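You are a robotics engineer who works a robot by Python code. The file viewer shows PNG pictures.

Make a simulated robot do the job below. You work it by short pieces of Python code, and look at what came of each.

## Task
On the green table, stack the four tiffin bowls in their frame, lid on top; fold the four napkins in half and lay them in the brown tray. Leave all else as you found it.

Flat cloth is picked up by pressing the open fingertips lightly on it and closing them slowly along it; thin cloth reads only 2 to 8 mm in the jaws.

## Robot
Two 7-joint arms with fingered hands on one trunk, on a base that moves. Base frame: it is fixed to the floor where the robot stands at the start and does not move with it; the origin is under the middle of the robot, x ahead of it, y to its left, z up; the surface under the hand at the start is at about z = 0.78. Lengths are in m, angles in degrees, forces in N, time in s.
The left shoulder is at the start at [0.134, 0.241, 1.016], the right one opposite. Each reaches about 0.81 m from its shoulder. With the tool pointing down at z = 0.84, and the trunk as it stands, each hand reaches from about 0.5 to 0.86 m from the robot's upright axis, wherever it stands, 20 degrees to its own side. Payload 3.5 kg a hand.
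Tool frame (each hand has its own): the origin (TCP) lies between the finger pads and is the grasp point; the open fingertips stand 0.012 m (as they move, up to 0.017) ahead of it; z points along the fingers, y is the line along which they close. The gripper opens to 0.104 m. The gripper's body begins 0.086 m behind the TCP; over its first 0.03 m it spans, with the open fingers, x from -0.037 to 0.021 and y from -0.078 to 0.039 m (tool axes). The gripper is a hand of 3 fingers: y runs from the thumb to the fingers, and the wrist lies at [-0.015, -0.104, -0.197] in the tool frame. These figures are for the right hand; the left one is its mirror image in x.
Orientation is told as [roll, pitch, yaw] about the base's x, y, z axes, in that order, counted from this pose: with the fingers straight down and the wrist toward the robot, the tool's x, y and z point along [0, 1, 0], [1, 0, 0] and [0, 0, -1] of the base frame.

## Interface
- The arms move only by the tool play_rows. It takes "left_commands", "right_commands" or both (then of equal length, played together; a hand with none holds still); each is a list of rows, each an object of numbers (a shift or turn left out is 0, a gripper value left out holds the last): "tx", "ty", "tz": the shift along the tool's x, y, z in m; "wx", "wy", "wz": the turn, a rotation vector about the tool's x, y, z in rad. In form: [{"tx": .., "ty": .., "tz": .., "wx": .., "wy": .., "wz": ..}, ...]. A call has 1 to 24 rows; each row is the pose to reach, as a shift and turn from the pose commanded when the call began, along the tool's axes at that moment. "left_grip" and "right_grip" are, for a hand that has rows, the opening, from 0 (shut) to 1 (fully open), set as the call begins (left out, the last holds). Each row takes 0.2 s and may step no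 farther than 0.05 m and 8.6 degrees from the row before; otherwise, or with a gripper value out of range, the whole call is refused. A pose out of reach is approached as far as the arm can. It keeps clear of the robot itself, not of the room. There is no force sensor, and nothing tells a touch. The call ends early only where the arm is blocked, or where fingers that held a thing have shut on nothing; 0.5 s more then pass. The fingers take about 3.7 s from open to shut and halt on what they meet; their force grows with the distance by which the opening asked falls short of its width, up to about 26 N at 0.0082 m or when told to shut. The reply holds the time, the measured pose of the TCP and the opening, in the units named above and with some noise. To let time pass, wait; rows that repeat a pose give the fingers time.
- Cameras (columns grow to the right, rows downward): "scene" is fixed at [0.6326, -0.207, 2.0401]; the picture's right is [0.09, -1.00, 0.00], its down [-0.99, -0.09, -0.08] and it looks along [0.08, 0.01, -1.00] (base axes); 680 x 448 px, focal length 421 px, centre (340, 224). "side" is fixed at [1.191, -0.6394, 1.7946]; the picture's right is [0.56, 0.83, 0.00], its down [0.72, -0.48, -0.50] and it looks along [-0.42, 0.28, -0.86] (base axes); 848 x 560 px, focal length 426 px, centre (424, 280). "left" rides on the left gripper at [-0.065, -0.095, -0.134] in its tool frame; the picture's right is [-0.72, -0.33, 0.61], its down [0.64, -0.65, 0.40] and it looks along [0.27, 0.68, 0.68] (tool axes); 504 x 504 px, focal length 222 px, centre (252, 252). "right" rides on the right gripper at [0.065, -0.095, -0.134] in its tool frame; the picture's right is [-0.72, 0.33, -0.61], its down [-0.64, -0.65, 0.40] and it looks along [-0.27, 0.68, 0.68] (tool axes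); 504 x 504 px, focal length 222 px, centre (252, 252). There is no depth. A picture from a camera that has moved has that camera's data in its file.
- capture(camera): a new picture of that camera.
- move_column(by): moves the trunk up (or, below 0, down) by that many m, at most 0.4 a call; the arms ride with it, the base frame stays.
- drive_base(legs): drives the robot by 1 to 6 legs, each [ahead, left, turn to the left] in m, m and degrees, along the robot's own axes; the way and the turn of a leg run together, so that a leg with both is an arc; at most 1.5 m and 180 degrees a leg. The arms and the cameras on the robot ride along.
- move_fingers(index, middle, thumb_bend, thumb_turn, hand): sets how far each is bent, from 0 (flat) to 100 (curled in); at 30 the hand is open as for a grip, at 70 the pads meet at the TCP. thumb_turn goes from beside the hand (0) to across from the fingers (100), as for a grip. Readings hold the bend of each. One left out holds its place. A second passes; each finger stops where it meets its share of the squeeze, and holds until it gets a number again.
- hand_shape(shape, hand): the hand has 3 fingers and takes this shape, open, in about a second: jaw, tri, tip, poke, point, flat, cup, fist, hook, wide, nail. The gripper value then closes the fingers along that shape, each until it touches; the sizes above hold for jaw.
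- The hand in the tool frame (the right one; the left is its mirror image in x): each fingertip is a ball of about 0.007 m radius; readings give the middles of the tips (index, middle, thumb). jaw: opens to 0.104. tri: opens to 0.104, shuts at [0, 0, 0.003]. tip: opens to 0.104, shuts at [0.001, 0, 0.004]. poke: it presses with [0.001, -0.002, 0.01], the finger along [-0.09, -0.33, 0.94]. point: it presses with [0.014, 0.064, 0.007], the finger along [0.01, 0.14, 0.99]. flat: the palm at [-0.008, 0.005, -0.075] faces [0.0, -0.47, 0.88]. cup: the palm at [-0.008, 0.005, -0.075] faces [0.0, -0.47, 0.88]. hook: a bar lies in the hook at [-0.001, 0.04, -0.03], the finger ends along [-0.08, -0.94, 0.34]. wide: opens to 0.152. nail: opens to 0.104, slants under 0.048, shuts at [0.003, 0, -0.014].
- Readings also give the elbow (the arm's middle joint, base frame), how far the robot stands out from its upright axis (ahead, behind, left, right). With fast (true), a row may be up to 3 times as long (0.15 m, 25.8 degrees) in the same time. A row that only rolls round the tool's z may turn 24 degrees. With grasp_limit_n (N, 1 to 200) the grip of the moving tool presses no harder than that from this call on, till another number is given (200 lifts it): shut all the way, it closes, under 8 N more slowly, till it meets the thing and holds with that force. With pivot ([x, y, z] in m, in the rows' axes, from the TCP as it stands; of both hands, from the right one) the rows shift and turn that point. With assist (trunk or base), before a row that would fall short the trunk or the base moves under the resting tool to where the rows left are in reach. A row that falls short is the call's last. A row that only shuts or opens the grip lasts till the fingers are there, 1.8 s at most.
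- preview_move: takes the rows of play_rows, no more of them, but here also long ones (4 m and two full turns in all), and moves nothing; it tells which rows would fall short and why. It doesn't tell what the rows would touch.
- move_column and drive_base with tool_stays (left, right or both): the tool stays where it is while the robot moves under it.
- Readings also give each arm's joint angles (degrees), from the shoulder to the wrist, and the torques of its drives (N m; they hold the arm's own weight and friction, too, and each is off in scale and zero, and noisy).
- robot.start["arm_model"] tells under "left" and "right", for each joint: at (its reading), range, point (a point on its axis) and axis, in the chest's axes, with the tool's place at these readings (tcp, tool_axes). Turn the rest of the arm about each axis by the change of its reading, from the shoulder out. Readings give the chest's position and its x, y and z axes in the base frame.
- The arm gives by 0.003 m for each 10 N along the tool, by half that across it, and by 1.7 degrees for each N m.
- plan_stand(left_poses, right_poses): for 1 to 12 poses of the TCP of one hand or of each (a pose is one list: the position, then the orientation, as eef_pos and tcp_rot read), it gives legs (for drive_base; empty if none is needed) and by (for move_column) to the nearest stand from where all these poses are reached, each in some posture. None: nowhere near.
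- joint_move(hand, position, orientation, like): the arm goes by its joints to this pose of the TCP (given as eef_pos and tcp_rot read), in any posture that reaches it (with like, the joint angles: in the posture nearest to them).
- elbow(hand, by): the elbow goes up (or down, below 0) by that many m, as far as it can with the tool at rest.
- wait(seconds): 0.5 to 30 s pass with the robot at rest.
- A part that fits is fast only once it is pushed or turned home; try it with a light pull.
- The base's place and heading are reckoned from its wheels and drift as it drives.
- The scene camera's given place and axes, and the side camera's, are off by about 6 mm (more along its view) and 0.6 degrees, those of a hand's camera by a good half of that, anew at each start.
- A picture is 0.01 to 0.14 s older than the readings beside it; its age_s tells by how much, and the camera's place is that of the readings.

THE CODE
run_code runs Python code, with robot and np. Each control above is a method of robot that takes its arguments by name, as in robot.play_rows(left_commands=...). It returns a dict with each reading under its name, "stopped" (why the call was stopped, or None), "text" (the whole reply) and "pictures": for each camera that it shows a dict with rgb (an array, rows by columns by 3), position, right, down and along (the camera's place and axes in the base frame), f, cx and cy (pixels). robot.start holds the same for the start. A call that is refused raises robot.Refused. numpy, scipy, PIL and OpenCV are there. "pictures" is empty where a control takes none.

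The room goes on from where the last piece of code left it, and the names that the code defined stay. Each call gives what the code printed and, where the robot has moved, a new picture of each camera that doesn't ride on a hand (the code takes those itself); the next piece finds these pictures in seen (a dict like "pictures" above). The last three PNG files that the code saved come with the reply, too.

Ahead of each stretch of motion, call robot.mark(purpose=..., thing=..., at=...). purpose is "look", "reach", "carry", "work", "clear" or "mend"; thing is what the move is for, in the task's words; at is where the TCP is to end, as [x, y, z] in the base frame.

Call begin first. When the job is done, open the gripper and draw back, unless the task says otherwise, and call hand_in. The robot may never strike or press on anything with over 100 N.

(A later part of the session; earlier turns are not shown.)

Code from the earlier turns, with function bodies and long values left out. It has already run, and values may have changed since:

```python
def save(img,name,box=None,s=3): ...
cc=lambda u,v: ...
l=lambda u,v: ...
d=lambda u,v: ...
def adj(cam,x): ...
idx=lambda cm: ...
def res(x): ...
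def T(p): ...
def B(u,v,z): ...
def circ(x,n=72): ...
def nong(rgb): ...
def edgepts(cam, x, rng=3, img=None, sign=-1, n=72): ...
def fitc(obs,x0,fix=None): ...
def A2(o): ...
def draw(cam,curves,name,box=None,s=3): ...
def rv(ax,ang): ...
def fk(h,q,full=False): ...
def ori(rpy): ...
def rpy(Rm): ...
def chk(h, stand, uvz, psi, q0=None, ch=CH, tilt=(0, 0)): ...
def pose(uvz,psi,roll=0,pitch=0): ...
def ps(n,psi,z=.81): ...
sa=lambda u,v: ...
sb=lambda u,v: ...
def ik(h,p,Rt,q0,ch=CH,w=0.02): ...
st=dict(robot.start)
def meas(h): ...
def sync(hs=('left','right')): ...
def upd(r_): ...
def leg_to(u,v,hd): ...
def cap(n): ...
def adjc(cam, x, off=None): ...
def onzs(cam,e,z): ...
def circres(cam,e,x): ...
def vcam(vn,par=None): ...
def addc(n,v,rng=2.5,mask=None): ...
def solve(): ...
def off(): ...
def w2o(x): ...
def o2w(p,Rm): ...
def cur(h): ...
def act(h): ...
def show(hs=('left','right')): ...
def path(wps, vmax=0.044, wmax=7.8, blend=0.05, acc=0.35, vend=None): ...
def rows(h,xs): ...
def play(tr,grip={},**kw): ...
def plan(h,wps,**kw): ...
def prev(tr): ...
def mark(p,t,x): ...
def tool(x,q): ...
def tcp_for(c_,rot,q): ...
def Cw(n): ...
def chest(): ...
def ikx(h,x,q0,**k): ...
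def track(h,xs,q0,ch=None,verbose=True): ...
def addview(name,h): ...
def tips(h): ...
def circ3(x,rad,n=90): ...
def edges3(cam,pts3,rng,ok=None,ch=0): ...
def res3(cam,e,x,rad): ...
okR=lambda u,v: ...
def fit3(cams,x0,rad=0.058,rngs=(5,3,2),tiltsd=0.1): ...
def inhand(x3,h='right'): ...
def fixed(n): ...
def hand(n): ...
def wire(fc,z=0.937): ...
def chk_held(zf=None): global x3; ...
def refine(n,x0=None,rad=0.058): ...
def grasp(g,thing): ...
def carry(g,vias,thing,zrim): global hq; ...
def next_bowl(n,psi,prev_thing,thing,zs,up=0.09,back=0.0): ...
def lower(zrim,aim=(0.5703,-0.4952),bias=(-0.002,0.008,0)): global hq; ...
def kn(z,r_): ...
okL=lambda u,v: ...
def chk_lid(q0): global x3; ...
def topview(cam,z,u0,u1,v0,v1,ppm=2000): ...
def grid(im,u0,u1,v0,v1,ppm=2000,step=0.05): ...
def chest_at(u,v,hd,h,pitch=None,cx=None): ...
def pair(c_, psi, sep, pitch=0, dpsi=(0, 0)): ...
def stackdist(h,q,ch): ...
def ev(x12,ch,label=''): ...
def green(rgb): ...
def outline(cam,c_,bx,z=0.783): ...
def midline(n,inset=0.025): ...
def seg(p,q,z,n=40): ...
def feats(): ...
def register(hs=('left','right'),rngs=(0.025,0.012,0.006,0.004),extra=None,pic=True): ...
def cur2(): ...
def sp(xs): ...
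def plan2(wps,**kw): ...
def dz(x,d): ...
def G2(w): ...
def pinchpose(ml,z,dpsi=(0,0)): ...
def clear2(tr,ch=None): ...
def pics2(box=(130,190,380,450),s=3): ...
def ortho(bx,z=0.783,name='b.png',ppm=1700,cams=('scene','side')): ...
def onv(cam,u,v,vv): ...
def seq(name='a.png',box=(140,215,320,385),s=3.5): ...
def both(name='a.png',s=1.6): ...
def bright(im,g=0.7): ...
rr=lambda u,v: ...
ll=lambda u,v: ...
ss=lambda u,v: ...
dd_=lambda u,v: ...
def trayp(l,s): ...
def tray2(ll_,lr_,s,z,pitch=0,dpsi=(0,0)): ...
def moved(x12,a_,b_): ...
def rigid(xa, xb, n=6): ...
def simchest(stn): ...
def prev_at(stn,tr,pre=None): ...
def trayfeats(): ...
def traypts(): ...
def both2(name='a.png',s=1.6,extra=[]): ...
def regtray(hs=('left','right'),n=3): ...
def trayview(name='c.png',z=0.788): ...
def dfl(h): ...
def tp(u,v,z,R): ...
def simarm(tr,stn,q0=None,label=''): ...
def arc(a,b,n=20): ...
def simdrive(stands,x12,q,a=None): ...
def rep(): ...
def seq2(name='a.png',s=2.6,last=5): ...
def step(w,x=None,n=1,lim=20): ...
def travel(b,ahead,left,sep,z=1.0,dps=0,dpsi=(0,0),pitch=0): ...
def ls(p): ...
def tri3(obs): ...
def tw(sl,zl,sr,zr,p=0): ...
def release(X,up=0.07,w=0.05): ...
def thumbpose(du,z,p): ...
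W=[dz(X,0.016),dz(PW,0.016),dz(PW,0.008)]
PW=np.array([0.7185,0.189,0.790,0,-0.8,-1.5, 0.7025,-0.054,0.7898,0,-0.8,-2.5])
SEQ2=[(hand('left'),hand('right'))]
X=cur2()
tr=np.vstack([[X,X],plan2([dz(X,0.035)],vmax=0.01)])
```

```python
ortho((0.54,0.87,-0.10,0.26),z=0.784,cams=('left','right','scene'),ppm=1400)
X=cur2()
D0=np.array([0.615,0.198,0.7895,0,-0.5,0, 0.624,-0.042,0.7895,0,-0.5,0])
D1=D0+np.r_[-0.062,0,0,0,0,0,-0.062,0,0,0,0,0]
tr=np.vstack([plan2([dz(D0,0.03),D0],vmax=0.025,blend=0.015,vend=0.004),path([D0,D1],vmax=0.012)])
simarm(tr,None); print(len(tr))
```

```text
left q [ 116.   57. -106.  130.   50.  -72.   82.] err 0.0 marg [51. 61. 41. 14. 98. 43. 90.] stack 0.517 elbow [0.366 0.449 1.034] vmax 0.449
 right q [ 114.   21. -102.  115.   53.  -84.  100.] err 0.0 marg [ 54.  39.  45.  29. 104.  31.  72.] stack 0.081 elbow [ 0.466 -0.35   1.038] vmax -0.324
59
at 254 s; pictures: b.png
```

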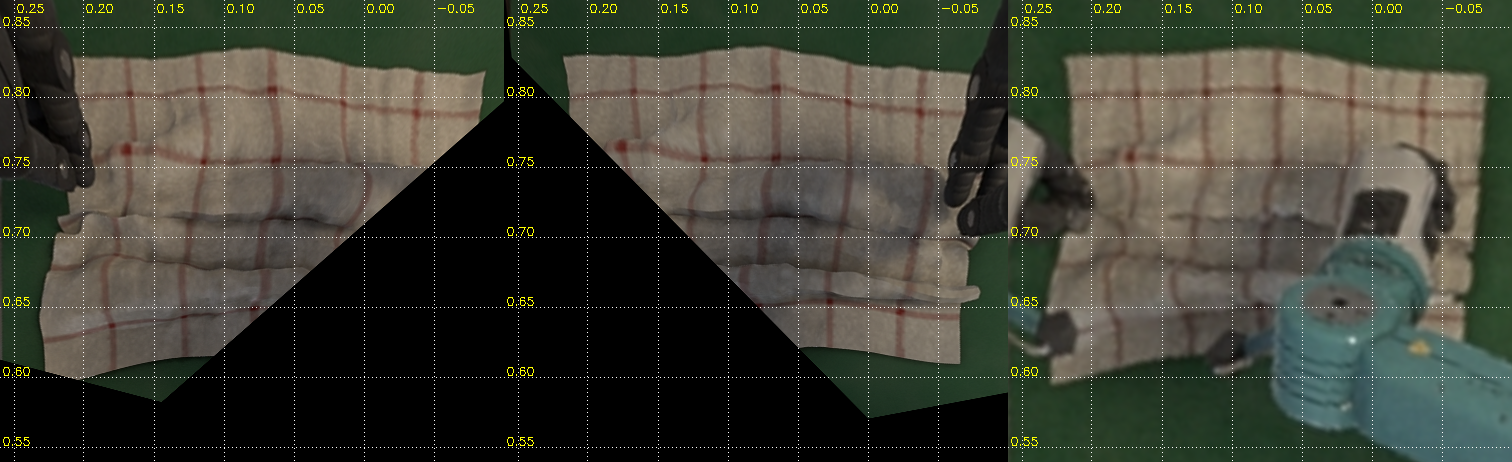

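```python
D0=np.array([0.625,0.168,0.7898,0,-0.5,0, 0.634,-0.018,0.7898,0,-0.5,0])
D1=D0+np.r_[-0.060,0.003,0,0,0,0,-0.077,-0.003,0,0,0,0]
t1=plan2([dz(D0,0.032),dz(D0,0.012)],vmax=0.025,blend=0.015); t2=path([dz(D0,0.012),D0],vmax=0.008)
tr=np.vstack([t1,t2,path([D0,D1],vmax=0.012)])
simarm(tr,None); print(len(tr))
mark('mend','white napkin',D1[:3])
play(sp(tr))
print('t',st['time_s'],st['stopped']); rep()
ortho((0.52,0.87,-0.10,0.26),z=0.784,cams=('left','right','scene'),ppm=1400)
both('a.png')
```

```text
left q [ 116.   50. -105.  127.   50.  -73.   85.] err 0.0 marg [51. 61. 42. 17. 98. 42. 87.] stack 0.491 elbow [0.391 0.426 1.038] vmax 0.426
 right q [ 114.   17. -101.  113.   54.  -85.  102.] err 0.0 marg [ 54.  37.  46.  31. 104.  30.  70.] stack 0.095 elbow [ 0.471 -0.329  1.038] vmax -0.317
23
STOPPED: stopped in row 6 (right hand): the held thing left the tool; the commanded pose is now the measured one
time_s: 255.6
left_eef_pos: [0.5432, 0.416, 0.8218]
left_tcp_rot: [-0.2, -0.7, 23.7]
left_opening: 0.0
left_shape: jaw
left_bend: [71.0, 71.0, 68.0, 100.0]
left_fingertips: [[-0.0073, 0.002, 0.0045], [0.0122, 0.0028, 0.0043], [0.0022, -0.0051, 0.0008]]
left_joint angles: [119.0, 44.4, -103.2, 108.6, 59.3, -66.8, 72.2]
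left_joint torques: [12.91, -1.68, 6.81, -0.88, -0.39, 0.1, 0.06]
left_elbow: [0.205, 0.537, 1.053]
right_eef_pos: [0.627, 0.2384, 0.8215]
right_tcp_rot: [0.2, -0.6, 23.4]
right_opening: 0.0
right_shape: wide
right_bend: [70.0, 71.0, 70.0, 100.0]
right_fingertips: [[0.0066, 0.002
t 255.6 stopped in row 6 (right hand): the held thing left the tool; the commanded pose is now the measured one
left dfl [0. 0. 0.] rot [-0.2 -0.7 -0.2] open 0.0 tips y [ 2.   2.8 -5.1] z [4.5 4.3 0.8] world z [0.8174 0.8175 0.8209]
right dfl [0. 0. 0.] rot [ 0.2 -0.6 -0.5] open 0.0 tips y [ 2.5  2.1 -4.7] z [3.7 2.6 1.5] world z [0.8178 0.8189 0.8199]
at 256 s; pictures: scene, side, b.png, a.png
```

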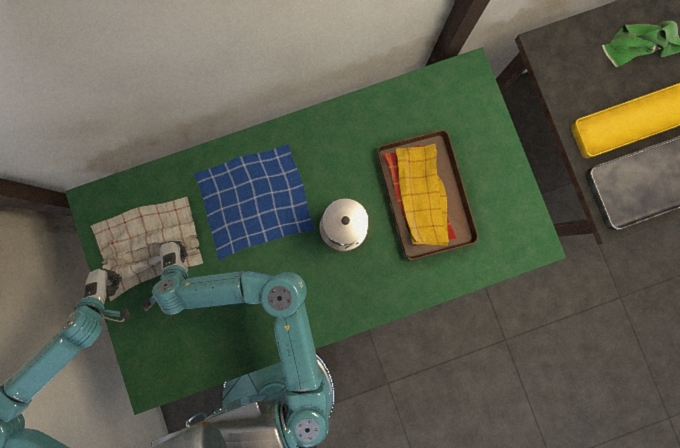

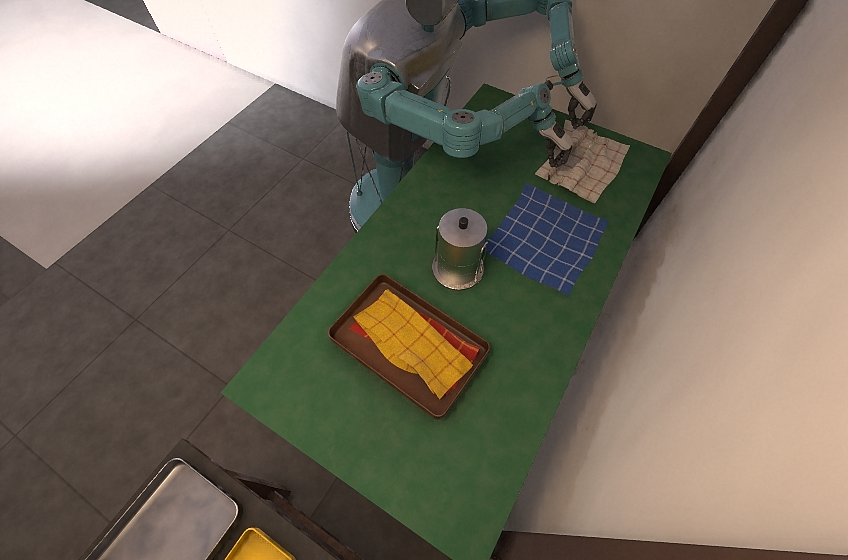

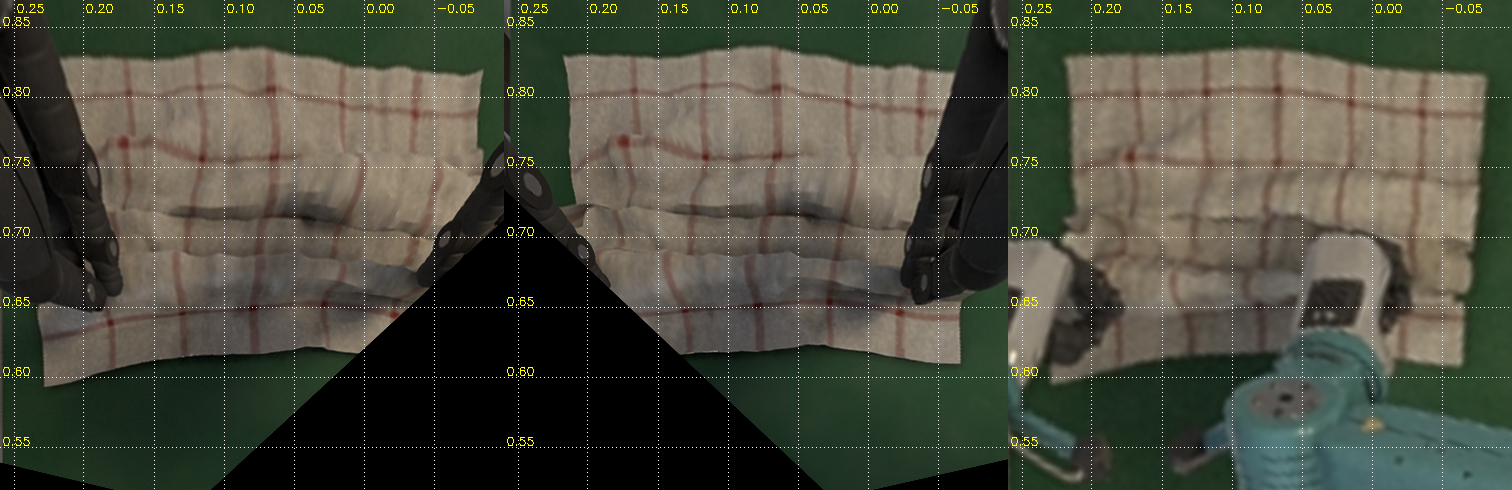

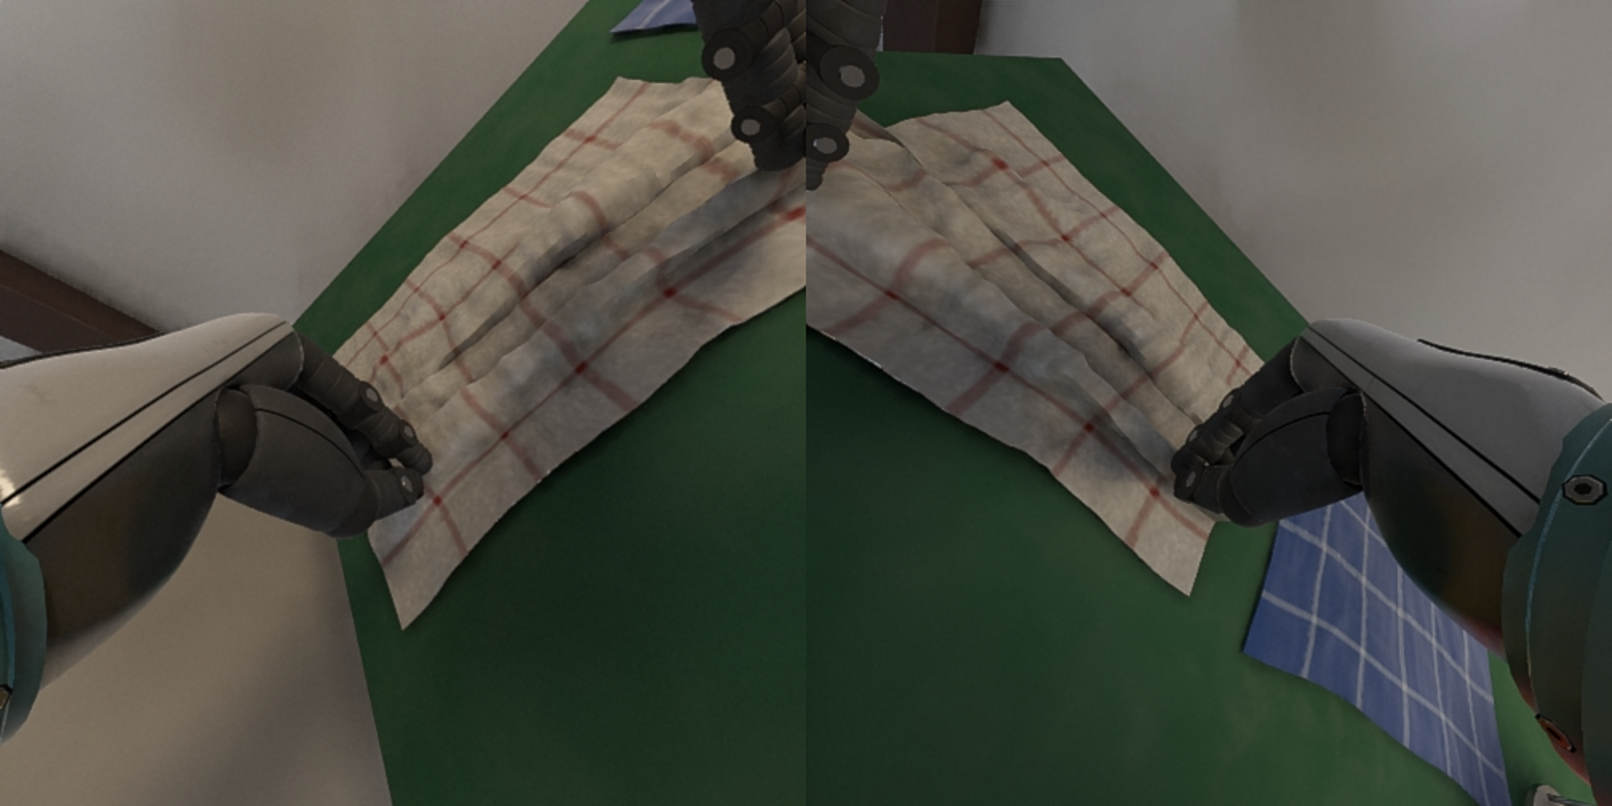

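```python
D0=np.array([0.623,0.168,0.7898,0,-0.5,0, 0.632,-0.018,0.789,0,-0.5,0])
D1=D0+np.r_[-0.060,0.003,0,0,0,0,-0.077,-0.003,0,0,0,0]
t1=plan2([dz(D0,0.024),D0],vmax=0.012,blend=0.012)
tr=np.vstack([t1,path([D0,D1],vmax=0.012)])
play(sp(tr))
print('t',st['time_s'],st['stopped']); rep()
ortho((0.52,0.87,-0.10,0.26),z=0.784,cams=('left','right','scene'),ppm=1400)
both('a.png')
```

```text
t 259.5 None
left dfl [ 2.1 -0.2  3.7] rot [ 0.  -1.  -0.2] open 0.0 tips y [-0.1  2.  -3.2] z [3.2 4.8 0.7] world z [0.7903 0.7887 0.7927]
right dfl [2.  0.3 3. ] rot [ 0.3 -0.9  0. ] open 0.0 tips y [ 2.5 -0.5 -3.6] z [3.7 2.8 2.5] world z [0.7884 0.7891 0.7894]
at 260 s; pictures: scene, side, b.png, a.png
```

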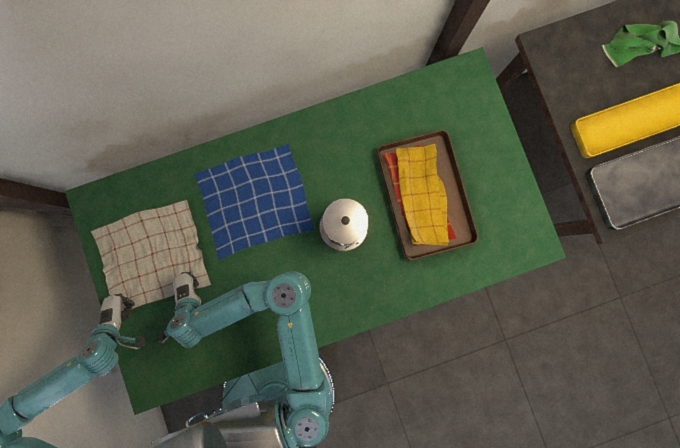

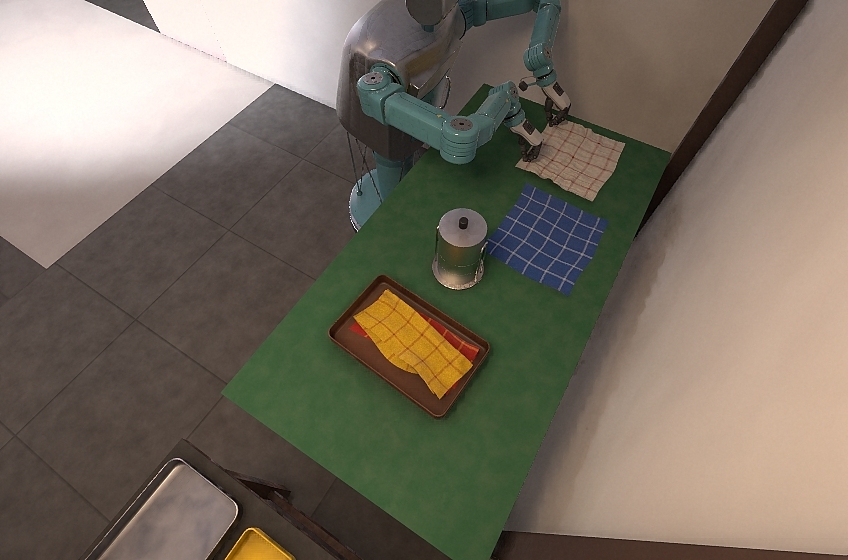

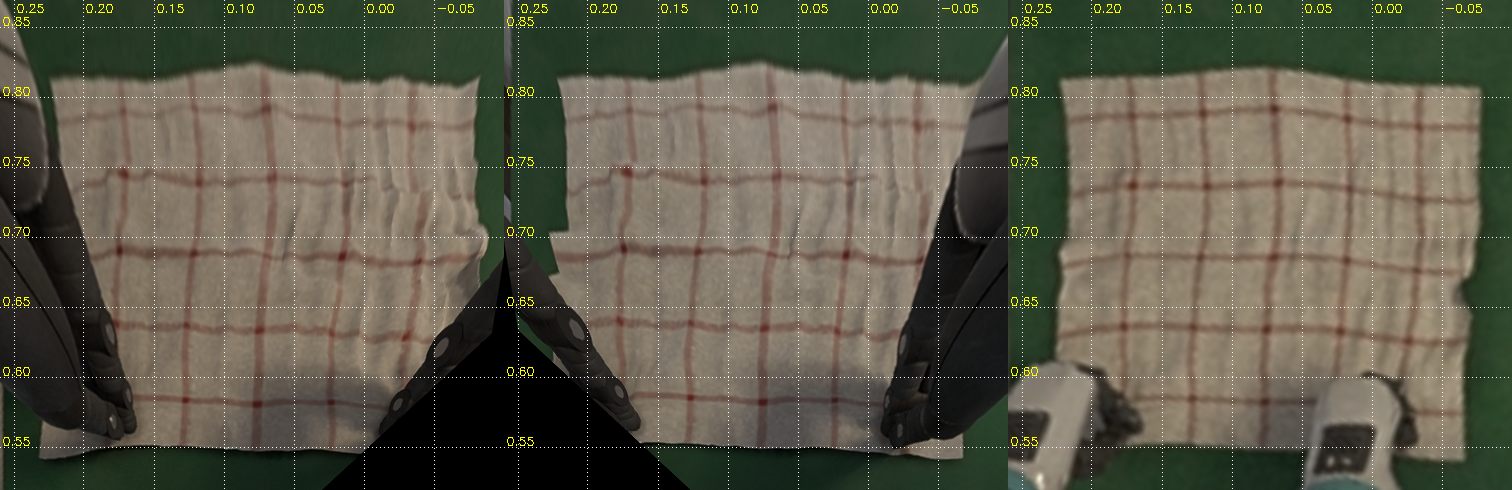

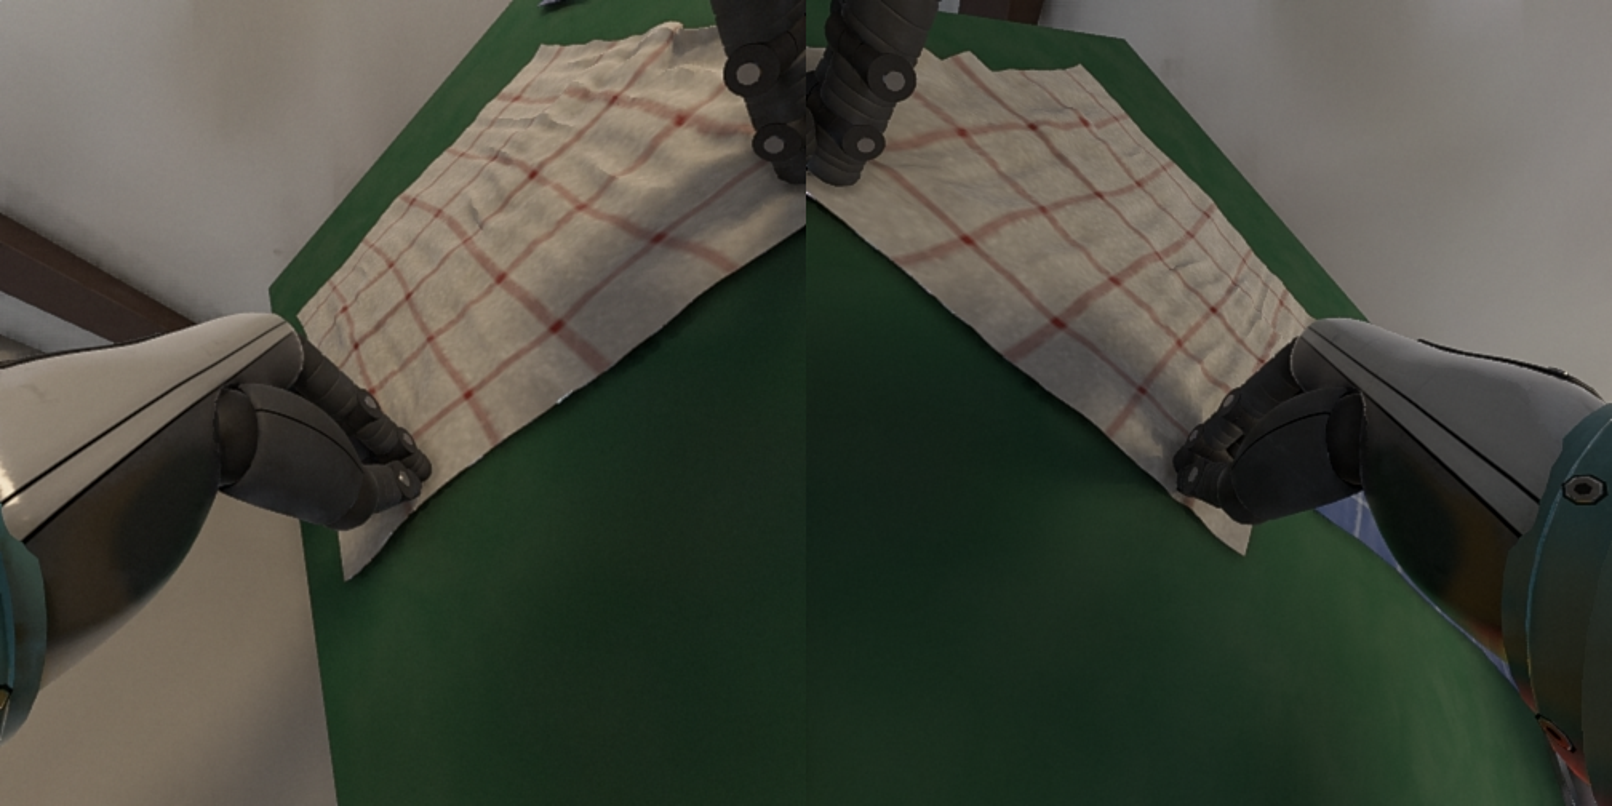

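```python
TH={'left':np.array([0.0,-0.029,0.003]),'right':np.array([0.0,-0.029,0.003])}
def thp(ul,ur,z,p,vl=0.194,vr=-0.044,psi=(0,0)):
    o=[]
    for h,u_,v_,ps_ in (('left',ul,vl,psi[0]),('right',ur,vr,psi[1])):
        R=[0,p,ps_]; o+=list(tcp_for(np.array([u_,v_,z]),R,TH[h])[:3])+R
    return np.array(o)
X=cur2()
W=[dz(X,0.025),thp(0.645,0.638,0.815,-20),thp(0.645,0.638,0.800,-20)]
tr=plan2(W,vmax=0.018,wmax=5,blend=0.012); simarm(tr,None); print(len(tr))
mark('reach','white napkin',W[-1][:3])
play(sp(tr),grip={'left':0.042/0.104,'right':0.042/0.152})
print('t',st['time_s'],st['stopped']); rep()
ortho((0.52,0.87,-0.10,0.26),z=0.784,cams=('left','right'),ppm=2000)
both('a.png')
```

```text
left q [ 112.   50. -105.  115.   28.  -62.   87.] err 0.0 marg [ 51.  73.  42.  17. 111.  41.  85.] stack 0.500 elbow [0.393 0.425 1.023] vmax 0.429
 right q [ 114.   19. -107.  105.   32.  -78.  101.] err 0.0 marg [ 54.  40.  40.  31. 109.  29.  71.] stack 0.085 elbow [ 0.468 -0.343  1.037] vmax -0.330
11
t 262.1 None
left dfl [-0.1 -0.2 -0.3] rot [  0.1 -19.8  -0.3] open 0.041 tips y [ 28.2  29.1 -28.2] z [4.6 3.6 3.1] world z [0.8176 0.8189 0.7999]
right dfl [ 0.2 -0.5  0.1] rot [ -0.  -19.9   0.1] open 0.0391 tips y [ 28.   27.9 -29.2] z [4.  3.9 2.5] world z [0.8186 0.8186 0.8005]
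at 262 s; pictures: scene, side, b.png, a.png
```

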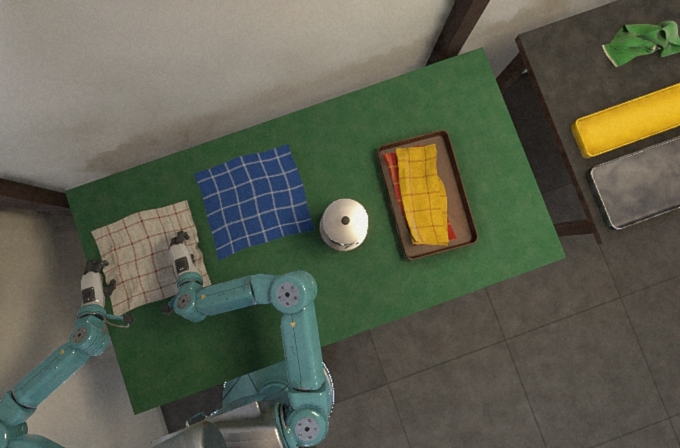

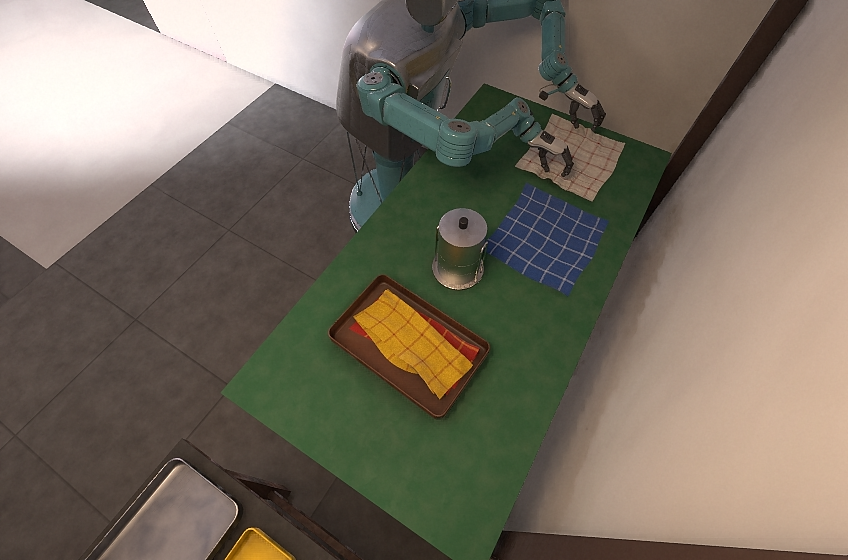

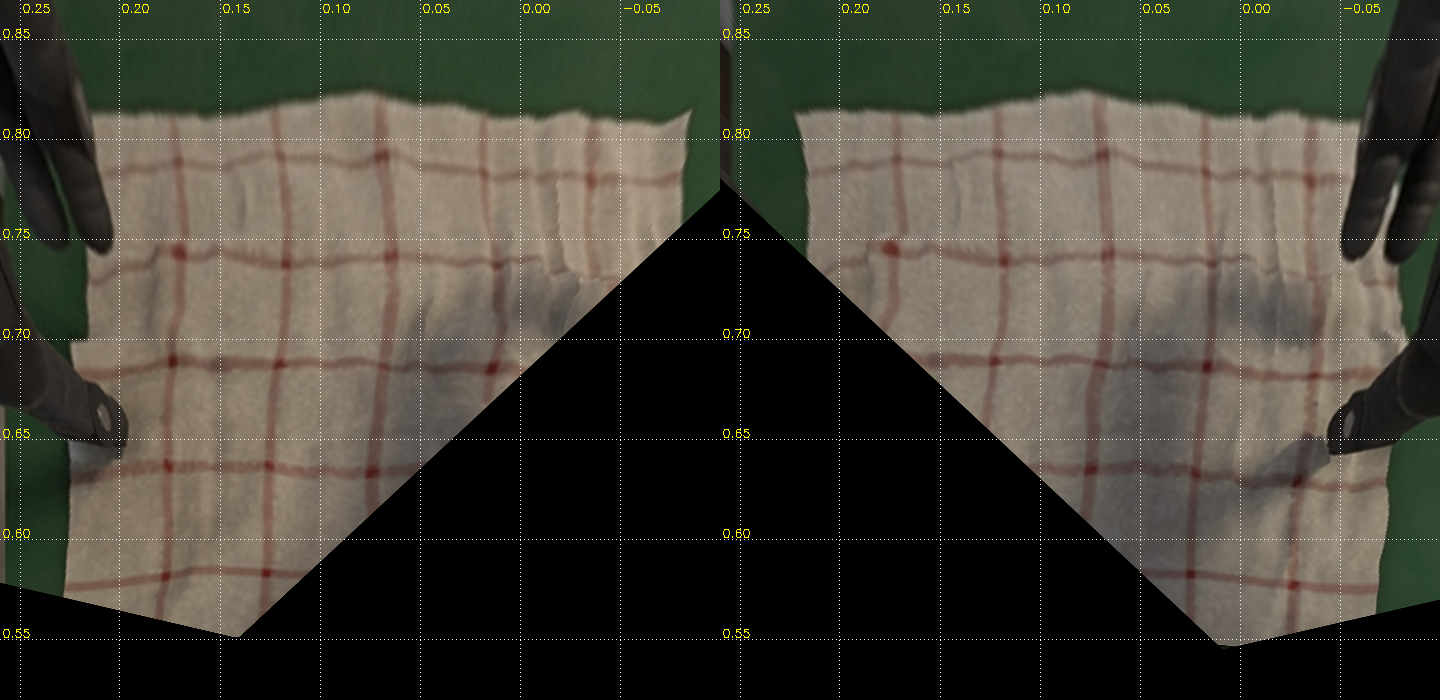

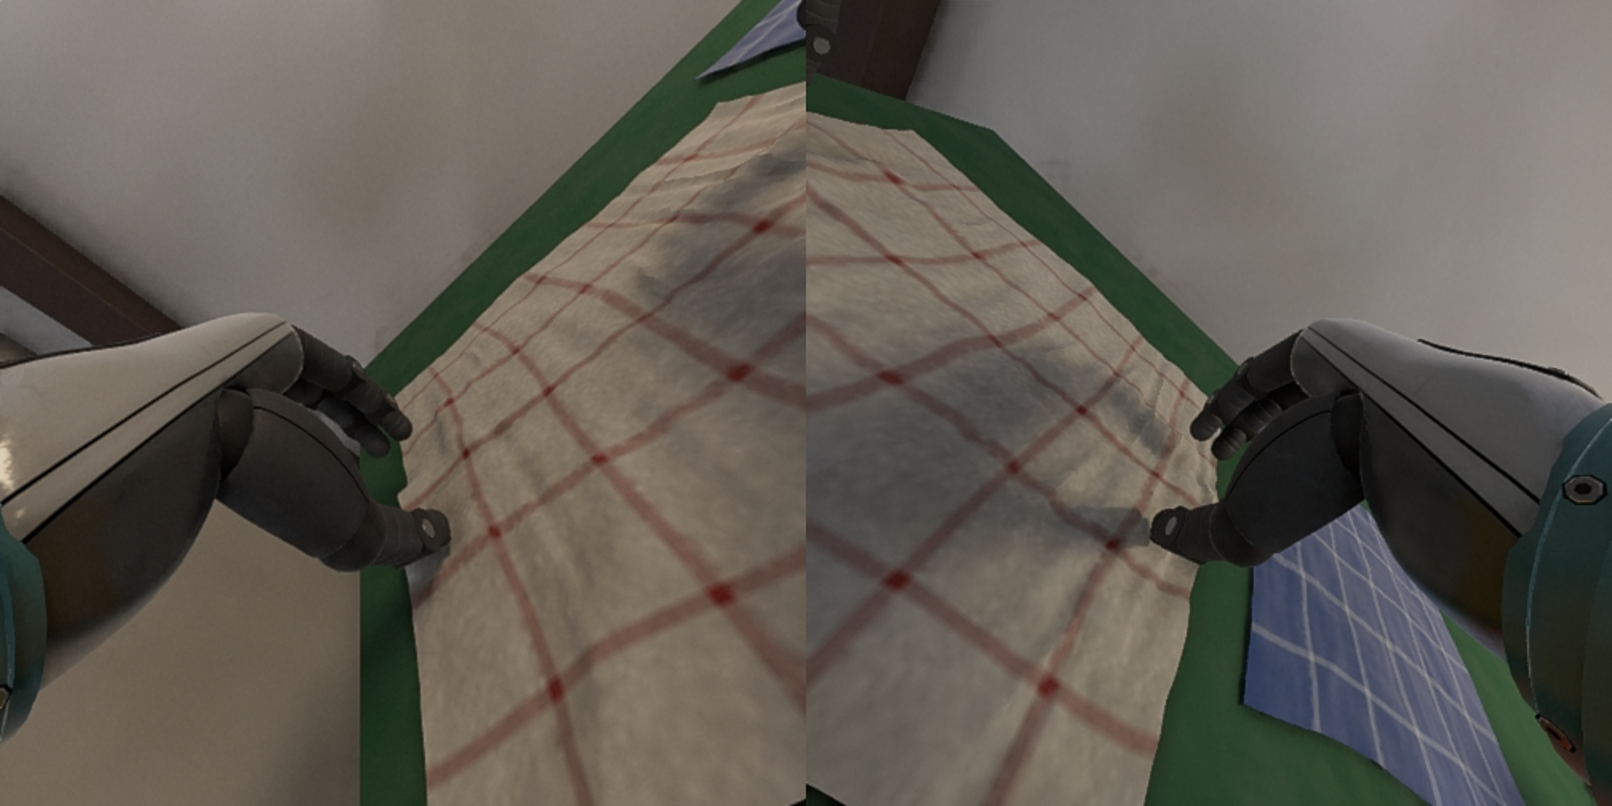

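```python
TH={h:np.array(st[h+'_fingertips'])[2] for h in ('left','right')}
P0_=thp(0.649,0.644,0.7866,-20,vr=-0.046); P1_=thp(0.667,0.662,0.7866,-20,vr=-0.046)
mark('work','white napkin',P1_[:3])
SEQ2=[(hand('left'),hand('right'))]
tr=np.vstack([plan2([P0_],vmax=0.007),path([P0_,P1_],vmax=0.007)])
play(sp(tr))
SEQ2.append((hand('left'),hand('right'))); print('t',st['time_s'],st['stopped']); rep()
seq2(s=3.2,last=2)
ortho((0.52,0.87,-0.10,0.26),z=0.784,cams=('left','right'),ppm=2000)
```

```text
t 264.8 None
left dfl [-1.6 -0.6  2.4] rot [  0.  -19.5  -0.4] open 0.0414 tips y [ 28.2  29.1 -26.3] z [4.6 3.6 2.6] world z [0.8067 0.8079 0.7904]
right dfl [-1.7  0.3  3.1] rot [  0.1 -19.7   0.1] open 0.0407 tips y [ 28.   27.9 -28.2] z [4.  3.9 3.3] world z [0.8077 0.8077 0.7894]
at 265 s; pictures: scene, side, a.png, b.png
```

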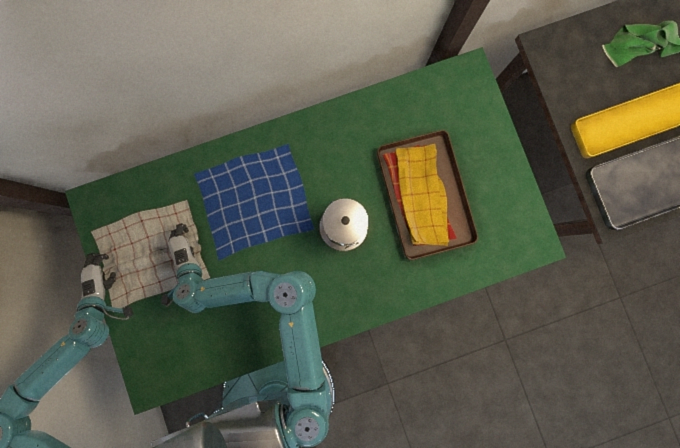

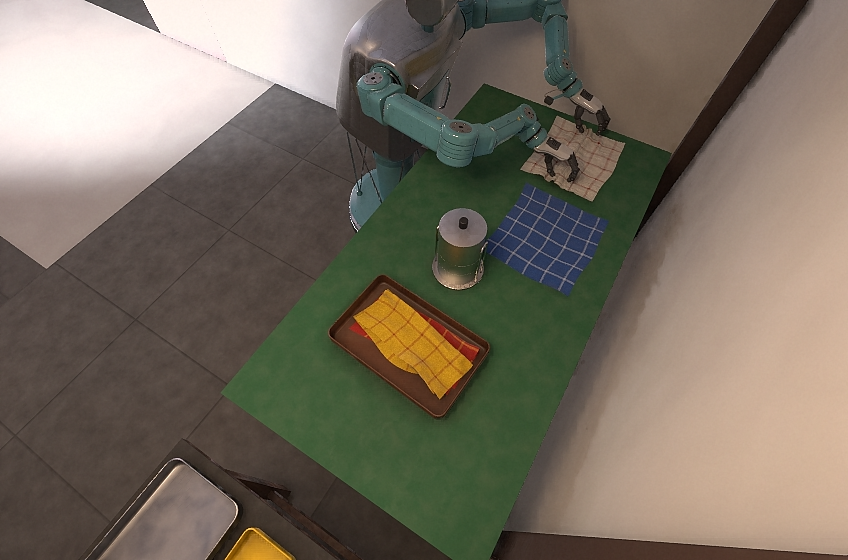

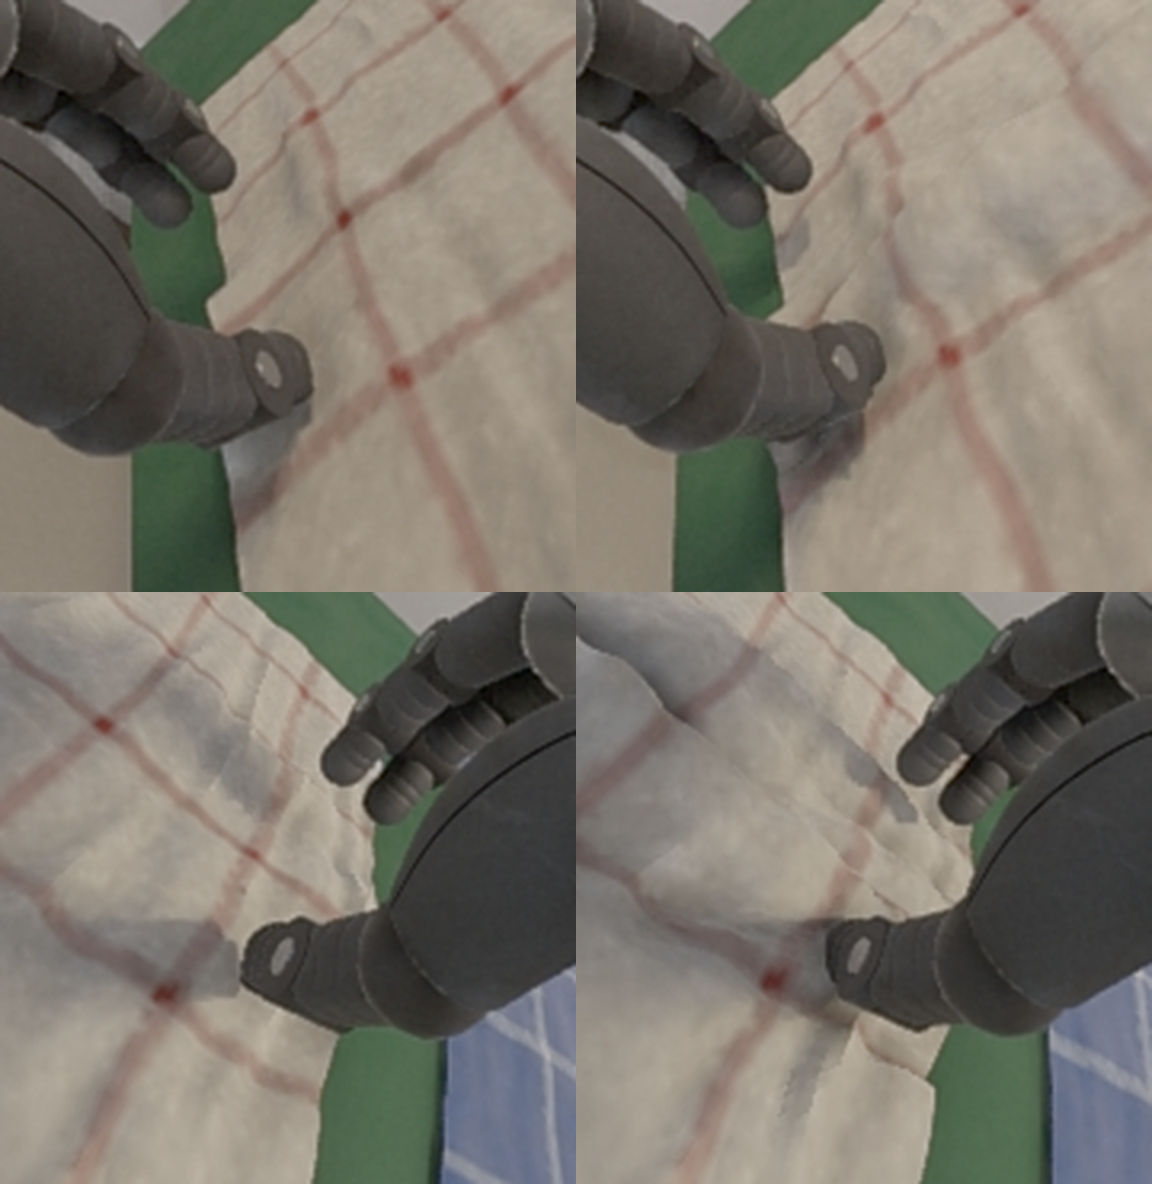

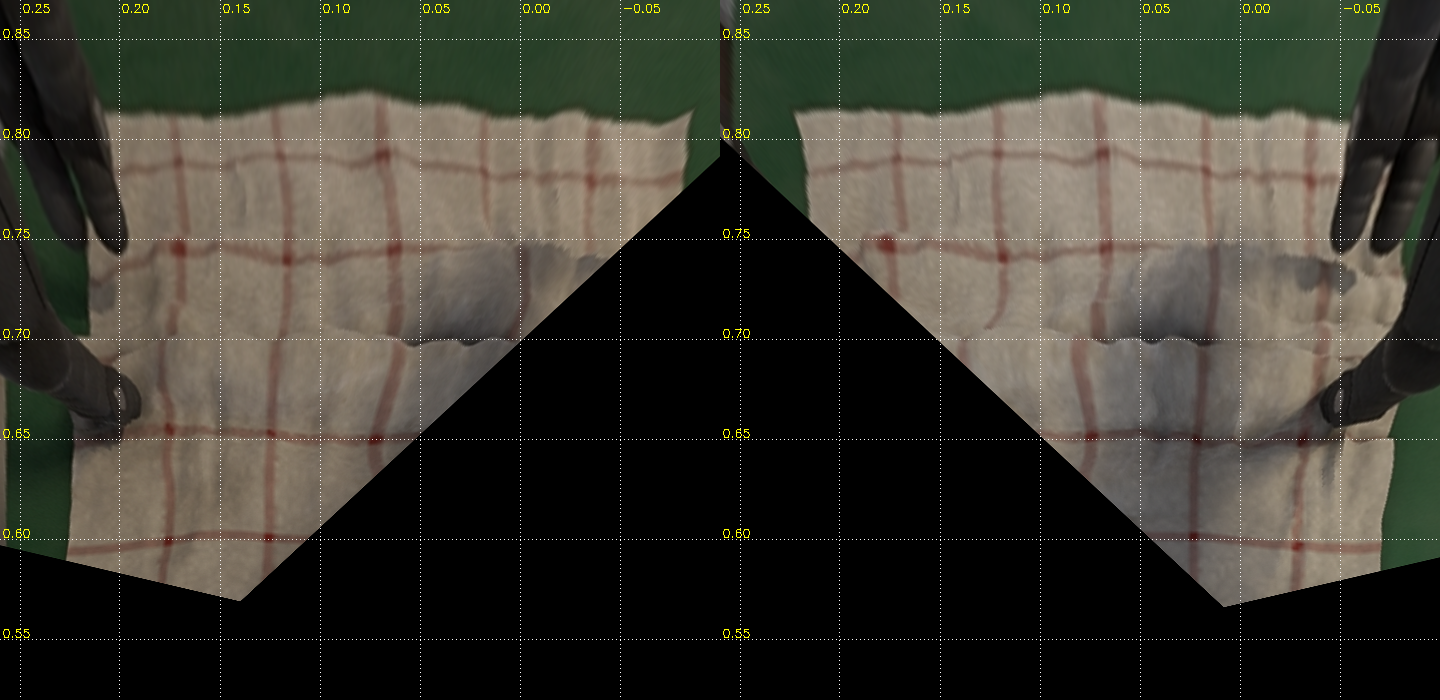

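```python
PW=np.array([0.679,0.192,0.790,0,-0.7,0, 0.676,-0.046,0.790,0,-0.7,0])
X=cur2()
W=[dz(X,0.014),dz(PW,0.016),dz(PW,0.011)]
tr=plan2(W,vmax=0.012,wmax=5,blend=0.006)
mark('reach','white napkin',PW[:3])
play(sp(tr),grip={'left':0.035/0.104,'right':0.035/0.152})
SEQ2.append((hand('left'),hand('right'))); print('t',st['time_s'],st['stopped']); rep()
seq2(s=3.2,last=1)
ortho((0.54,0.85,-0.10,0.26),z=0.786,cams=('left','right'),ppm=2000)
save(fixed('side')['rgb'],'c.png',box=(500,100,640,220),s=7)
```

```text
t 266.8 None
left dfl [ 0.3 -0.2  0.3] rot [ 0.2 -1.1 -0.1] open 0.0346 tips y [ 24.3  25.1 -26.7] z [3.  3.7 2.9] world z [0.7987 0.7981 0.7979]
right dfl [-0.2 -0.2  0.3] rot [-0.1 -0.6  0.1] open 0.0331 tips y [ 25.2  24.5 -24.7] z [4.2 4.5 3. ] world z [0.7974 0.7971 0.798 ]
at 267 s; pictures: scene, side, a.png, b.png, c.png
```

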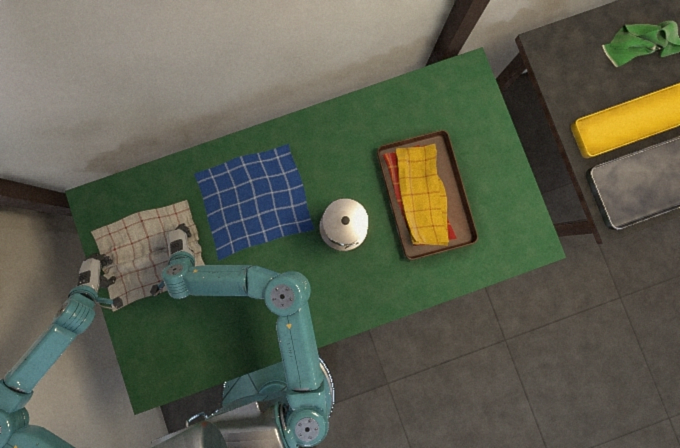

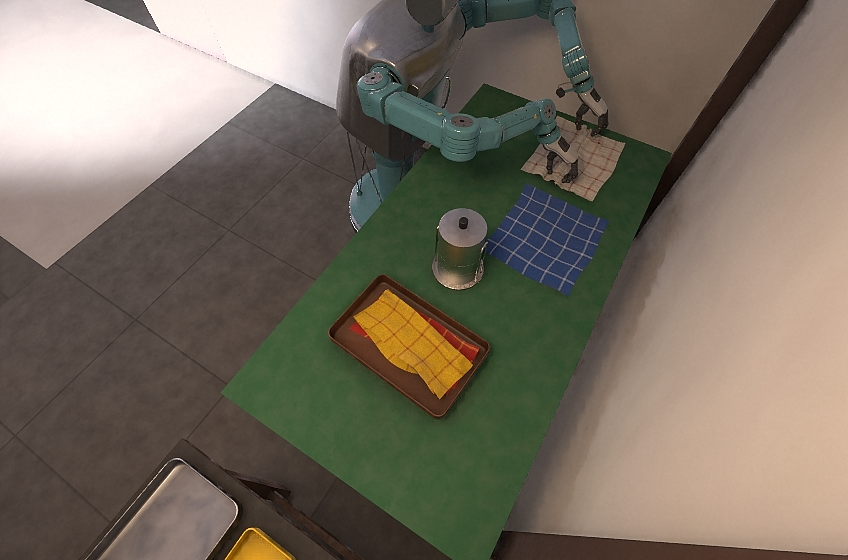

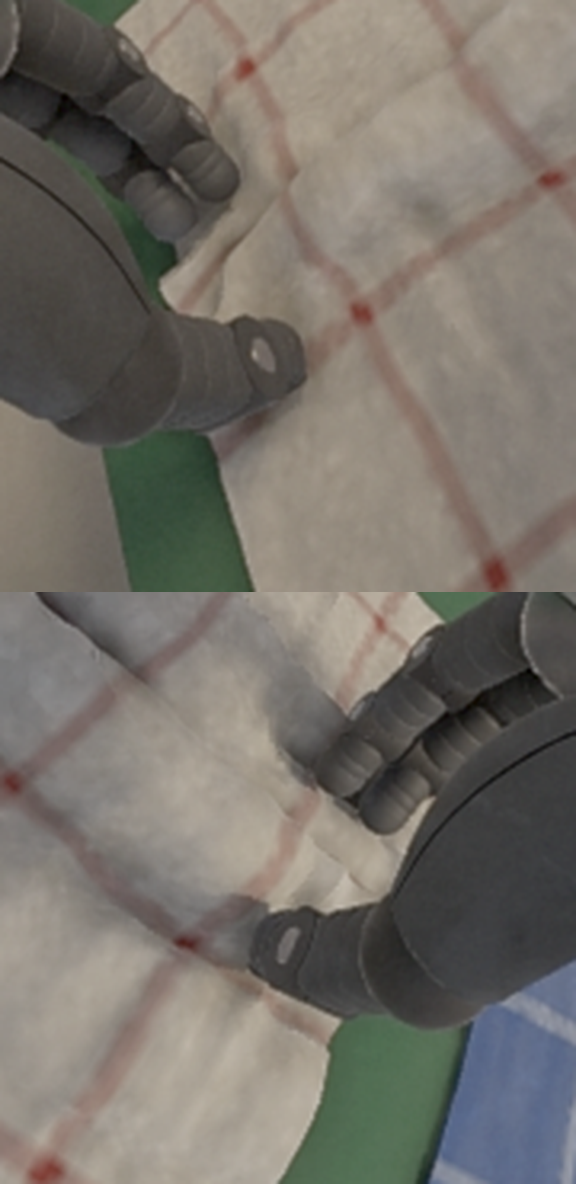

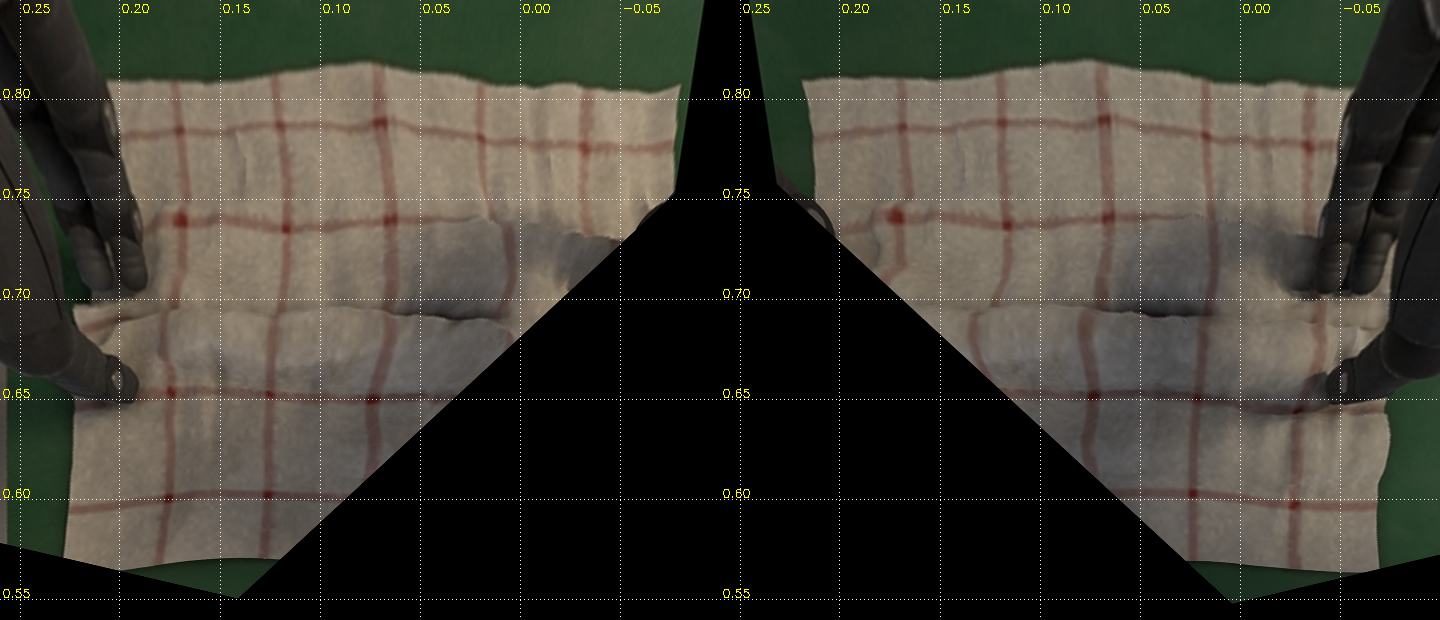

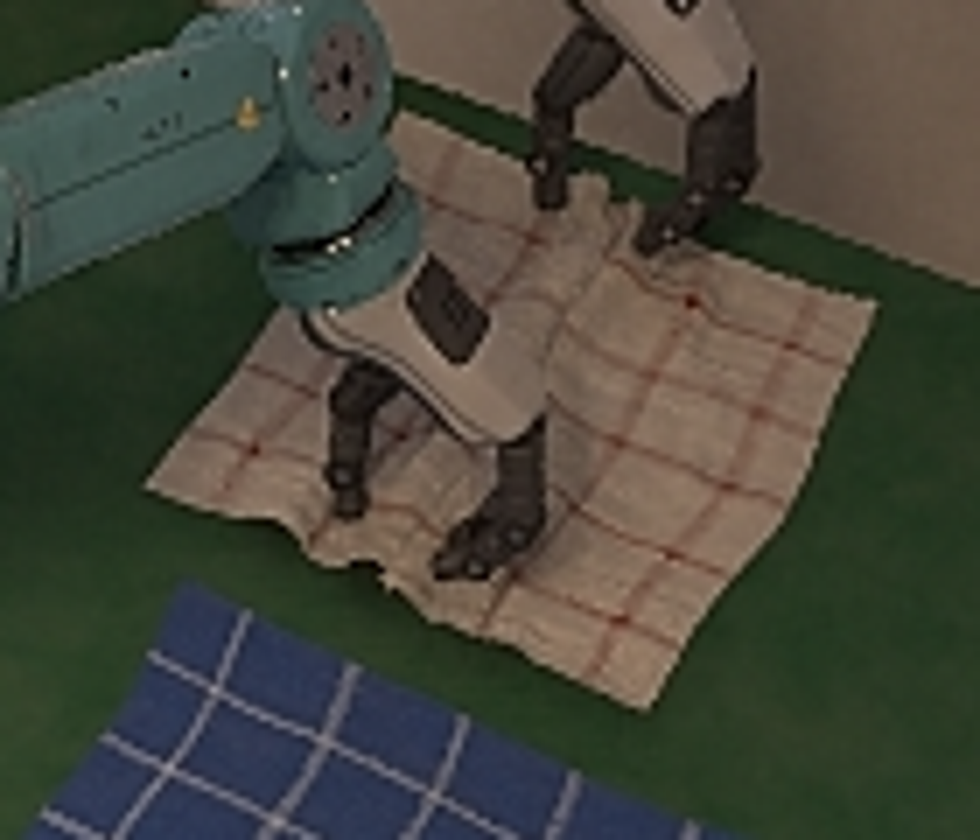

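```python
PW=np.array([0.675,0.190,0.7893,0,-0.5,0, 0.671,-0.046,0.7895,0,-0.9,0])
play(sp(plan2([dz(PW,0.007),PW],vmax=0.006,blend=0.003)))
SEQ2=[(hand('left'),hand('right'))]; print('t',st['time_s']); rep()
mark('work','white napkin',PW[:3])
play(sp(np.array([dz(PW,-0.0005)])),grip={'left':0,'right':0},grasp_limit_n=20)
SEQ2.append((hand('left'),hand('right'))); print('t',st['time_s'],st['stopped']); rep()
seq2(s=3.2)
ortho((0.54,0.85,-0.10,0.26),z=0.786,cams=('left','right'),ppm=2000)
```

```text
t 268.1
left dfl [ 0.1 -0.6  3.4] rot [-0.2 -0.5 -0.1] open 0.035 tips y [ 24.3  25.1 -25.3] z [3.9 3.7 3.4] world z [0.789  0.7892 0.7891]
right dfl [0.1 0.2 3. ] rot [-0.  -0.6  0.1] open 0.0334 tips y [ 25.2  24.5 -24.7] z [4.2 4.5 3. ] world z [0.7886 0.7883 0.7892]
t 270.4 None
left dfl [0.3 0.1 2.9] rot [-0.1 -0.7 -0.1] open 0.0049 tips y [ 4.1  0.5 -9.6] z [2.9 3.2 0.6] world z [0.7889 0.7885 0.791 ]
right dfl [-0.1  0.9  2.7] rot [ 0.  -1.1  0.2] open 0.0 tips y [ -2.9  -5.4 -13.4] z [1.4 1.7 2.5] world z [0.7902 0.7899 0.7889]
at 271 s; pictures: scene, side, a.png, b.png
```

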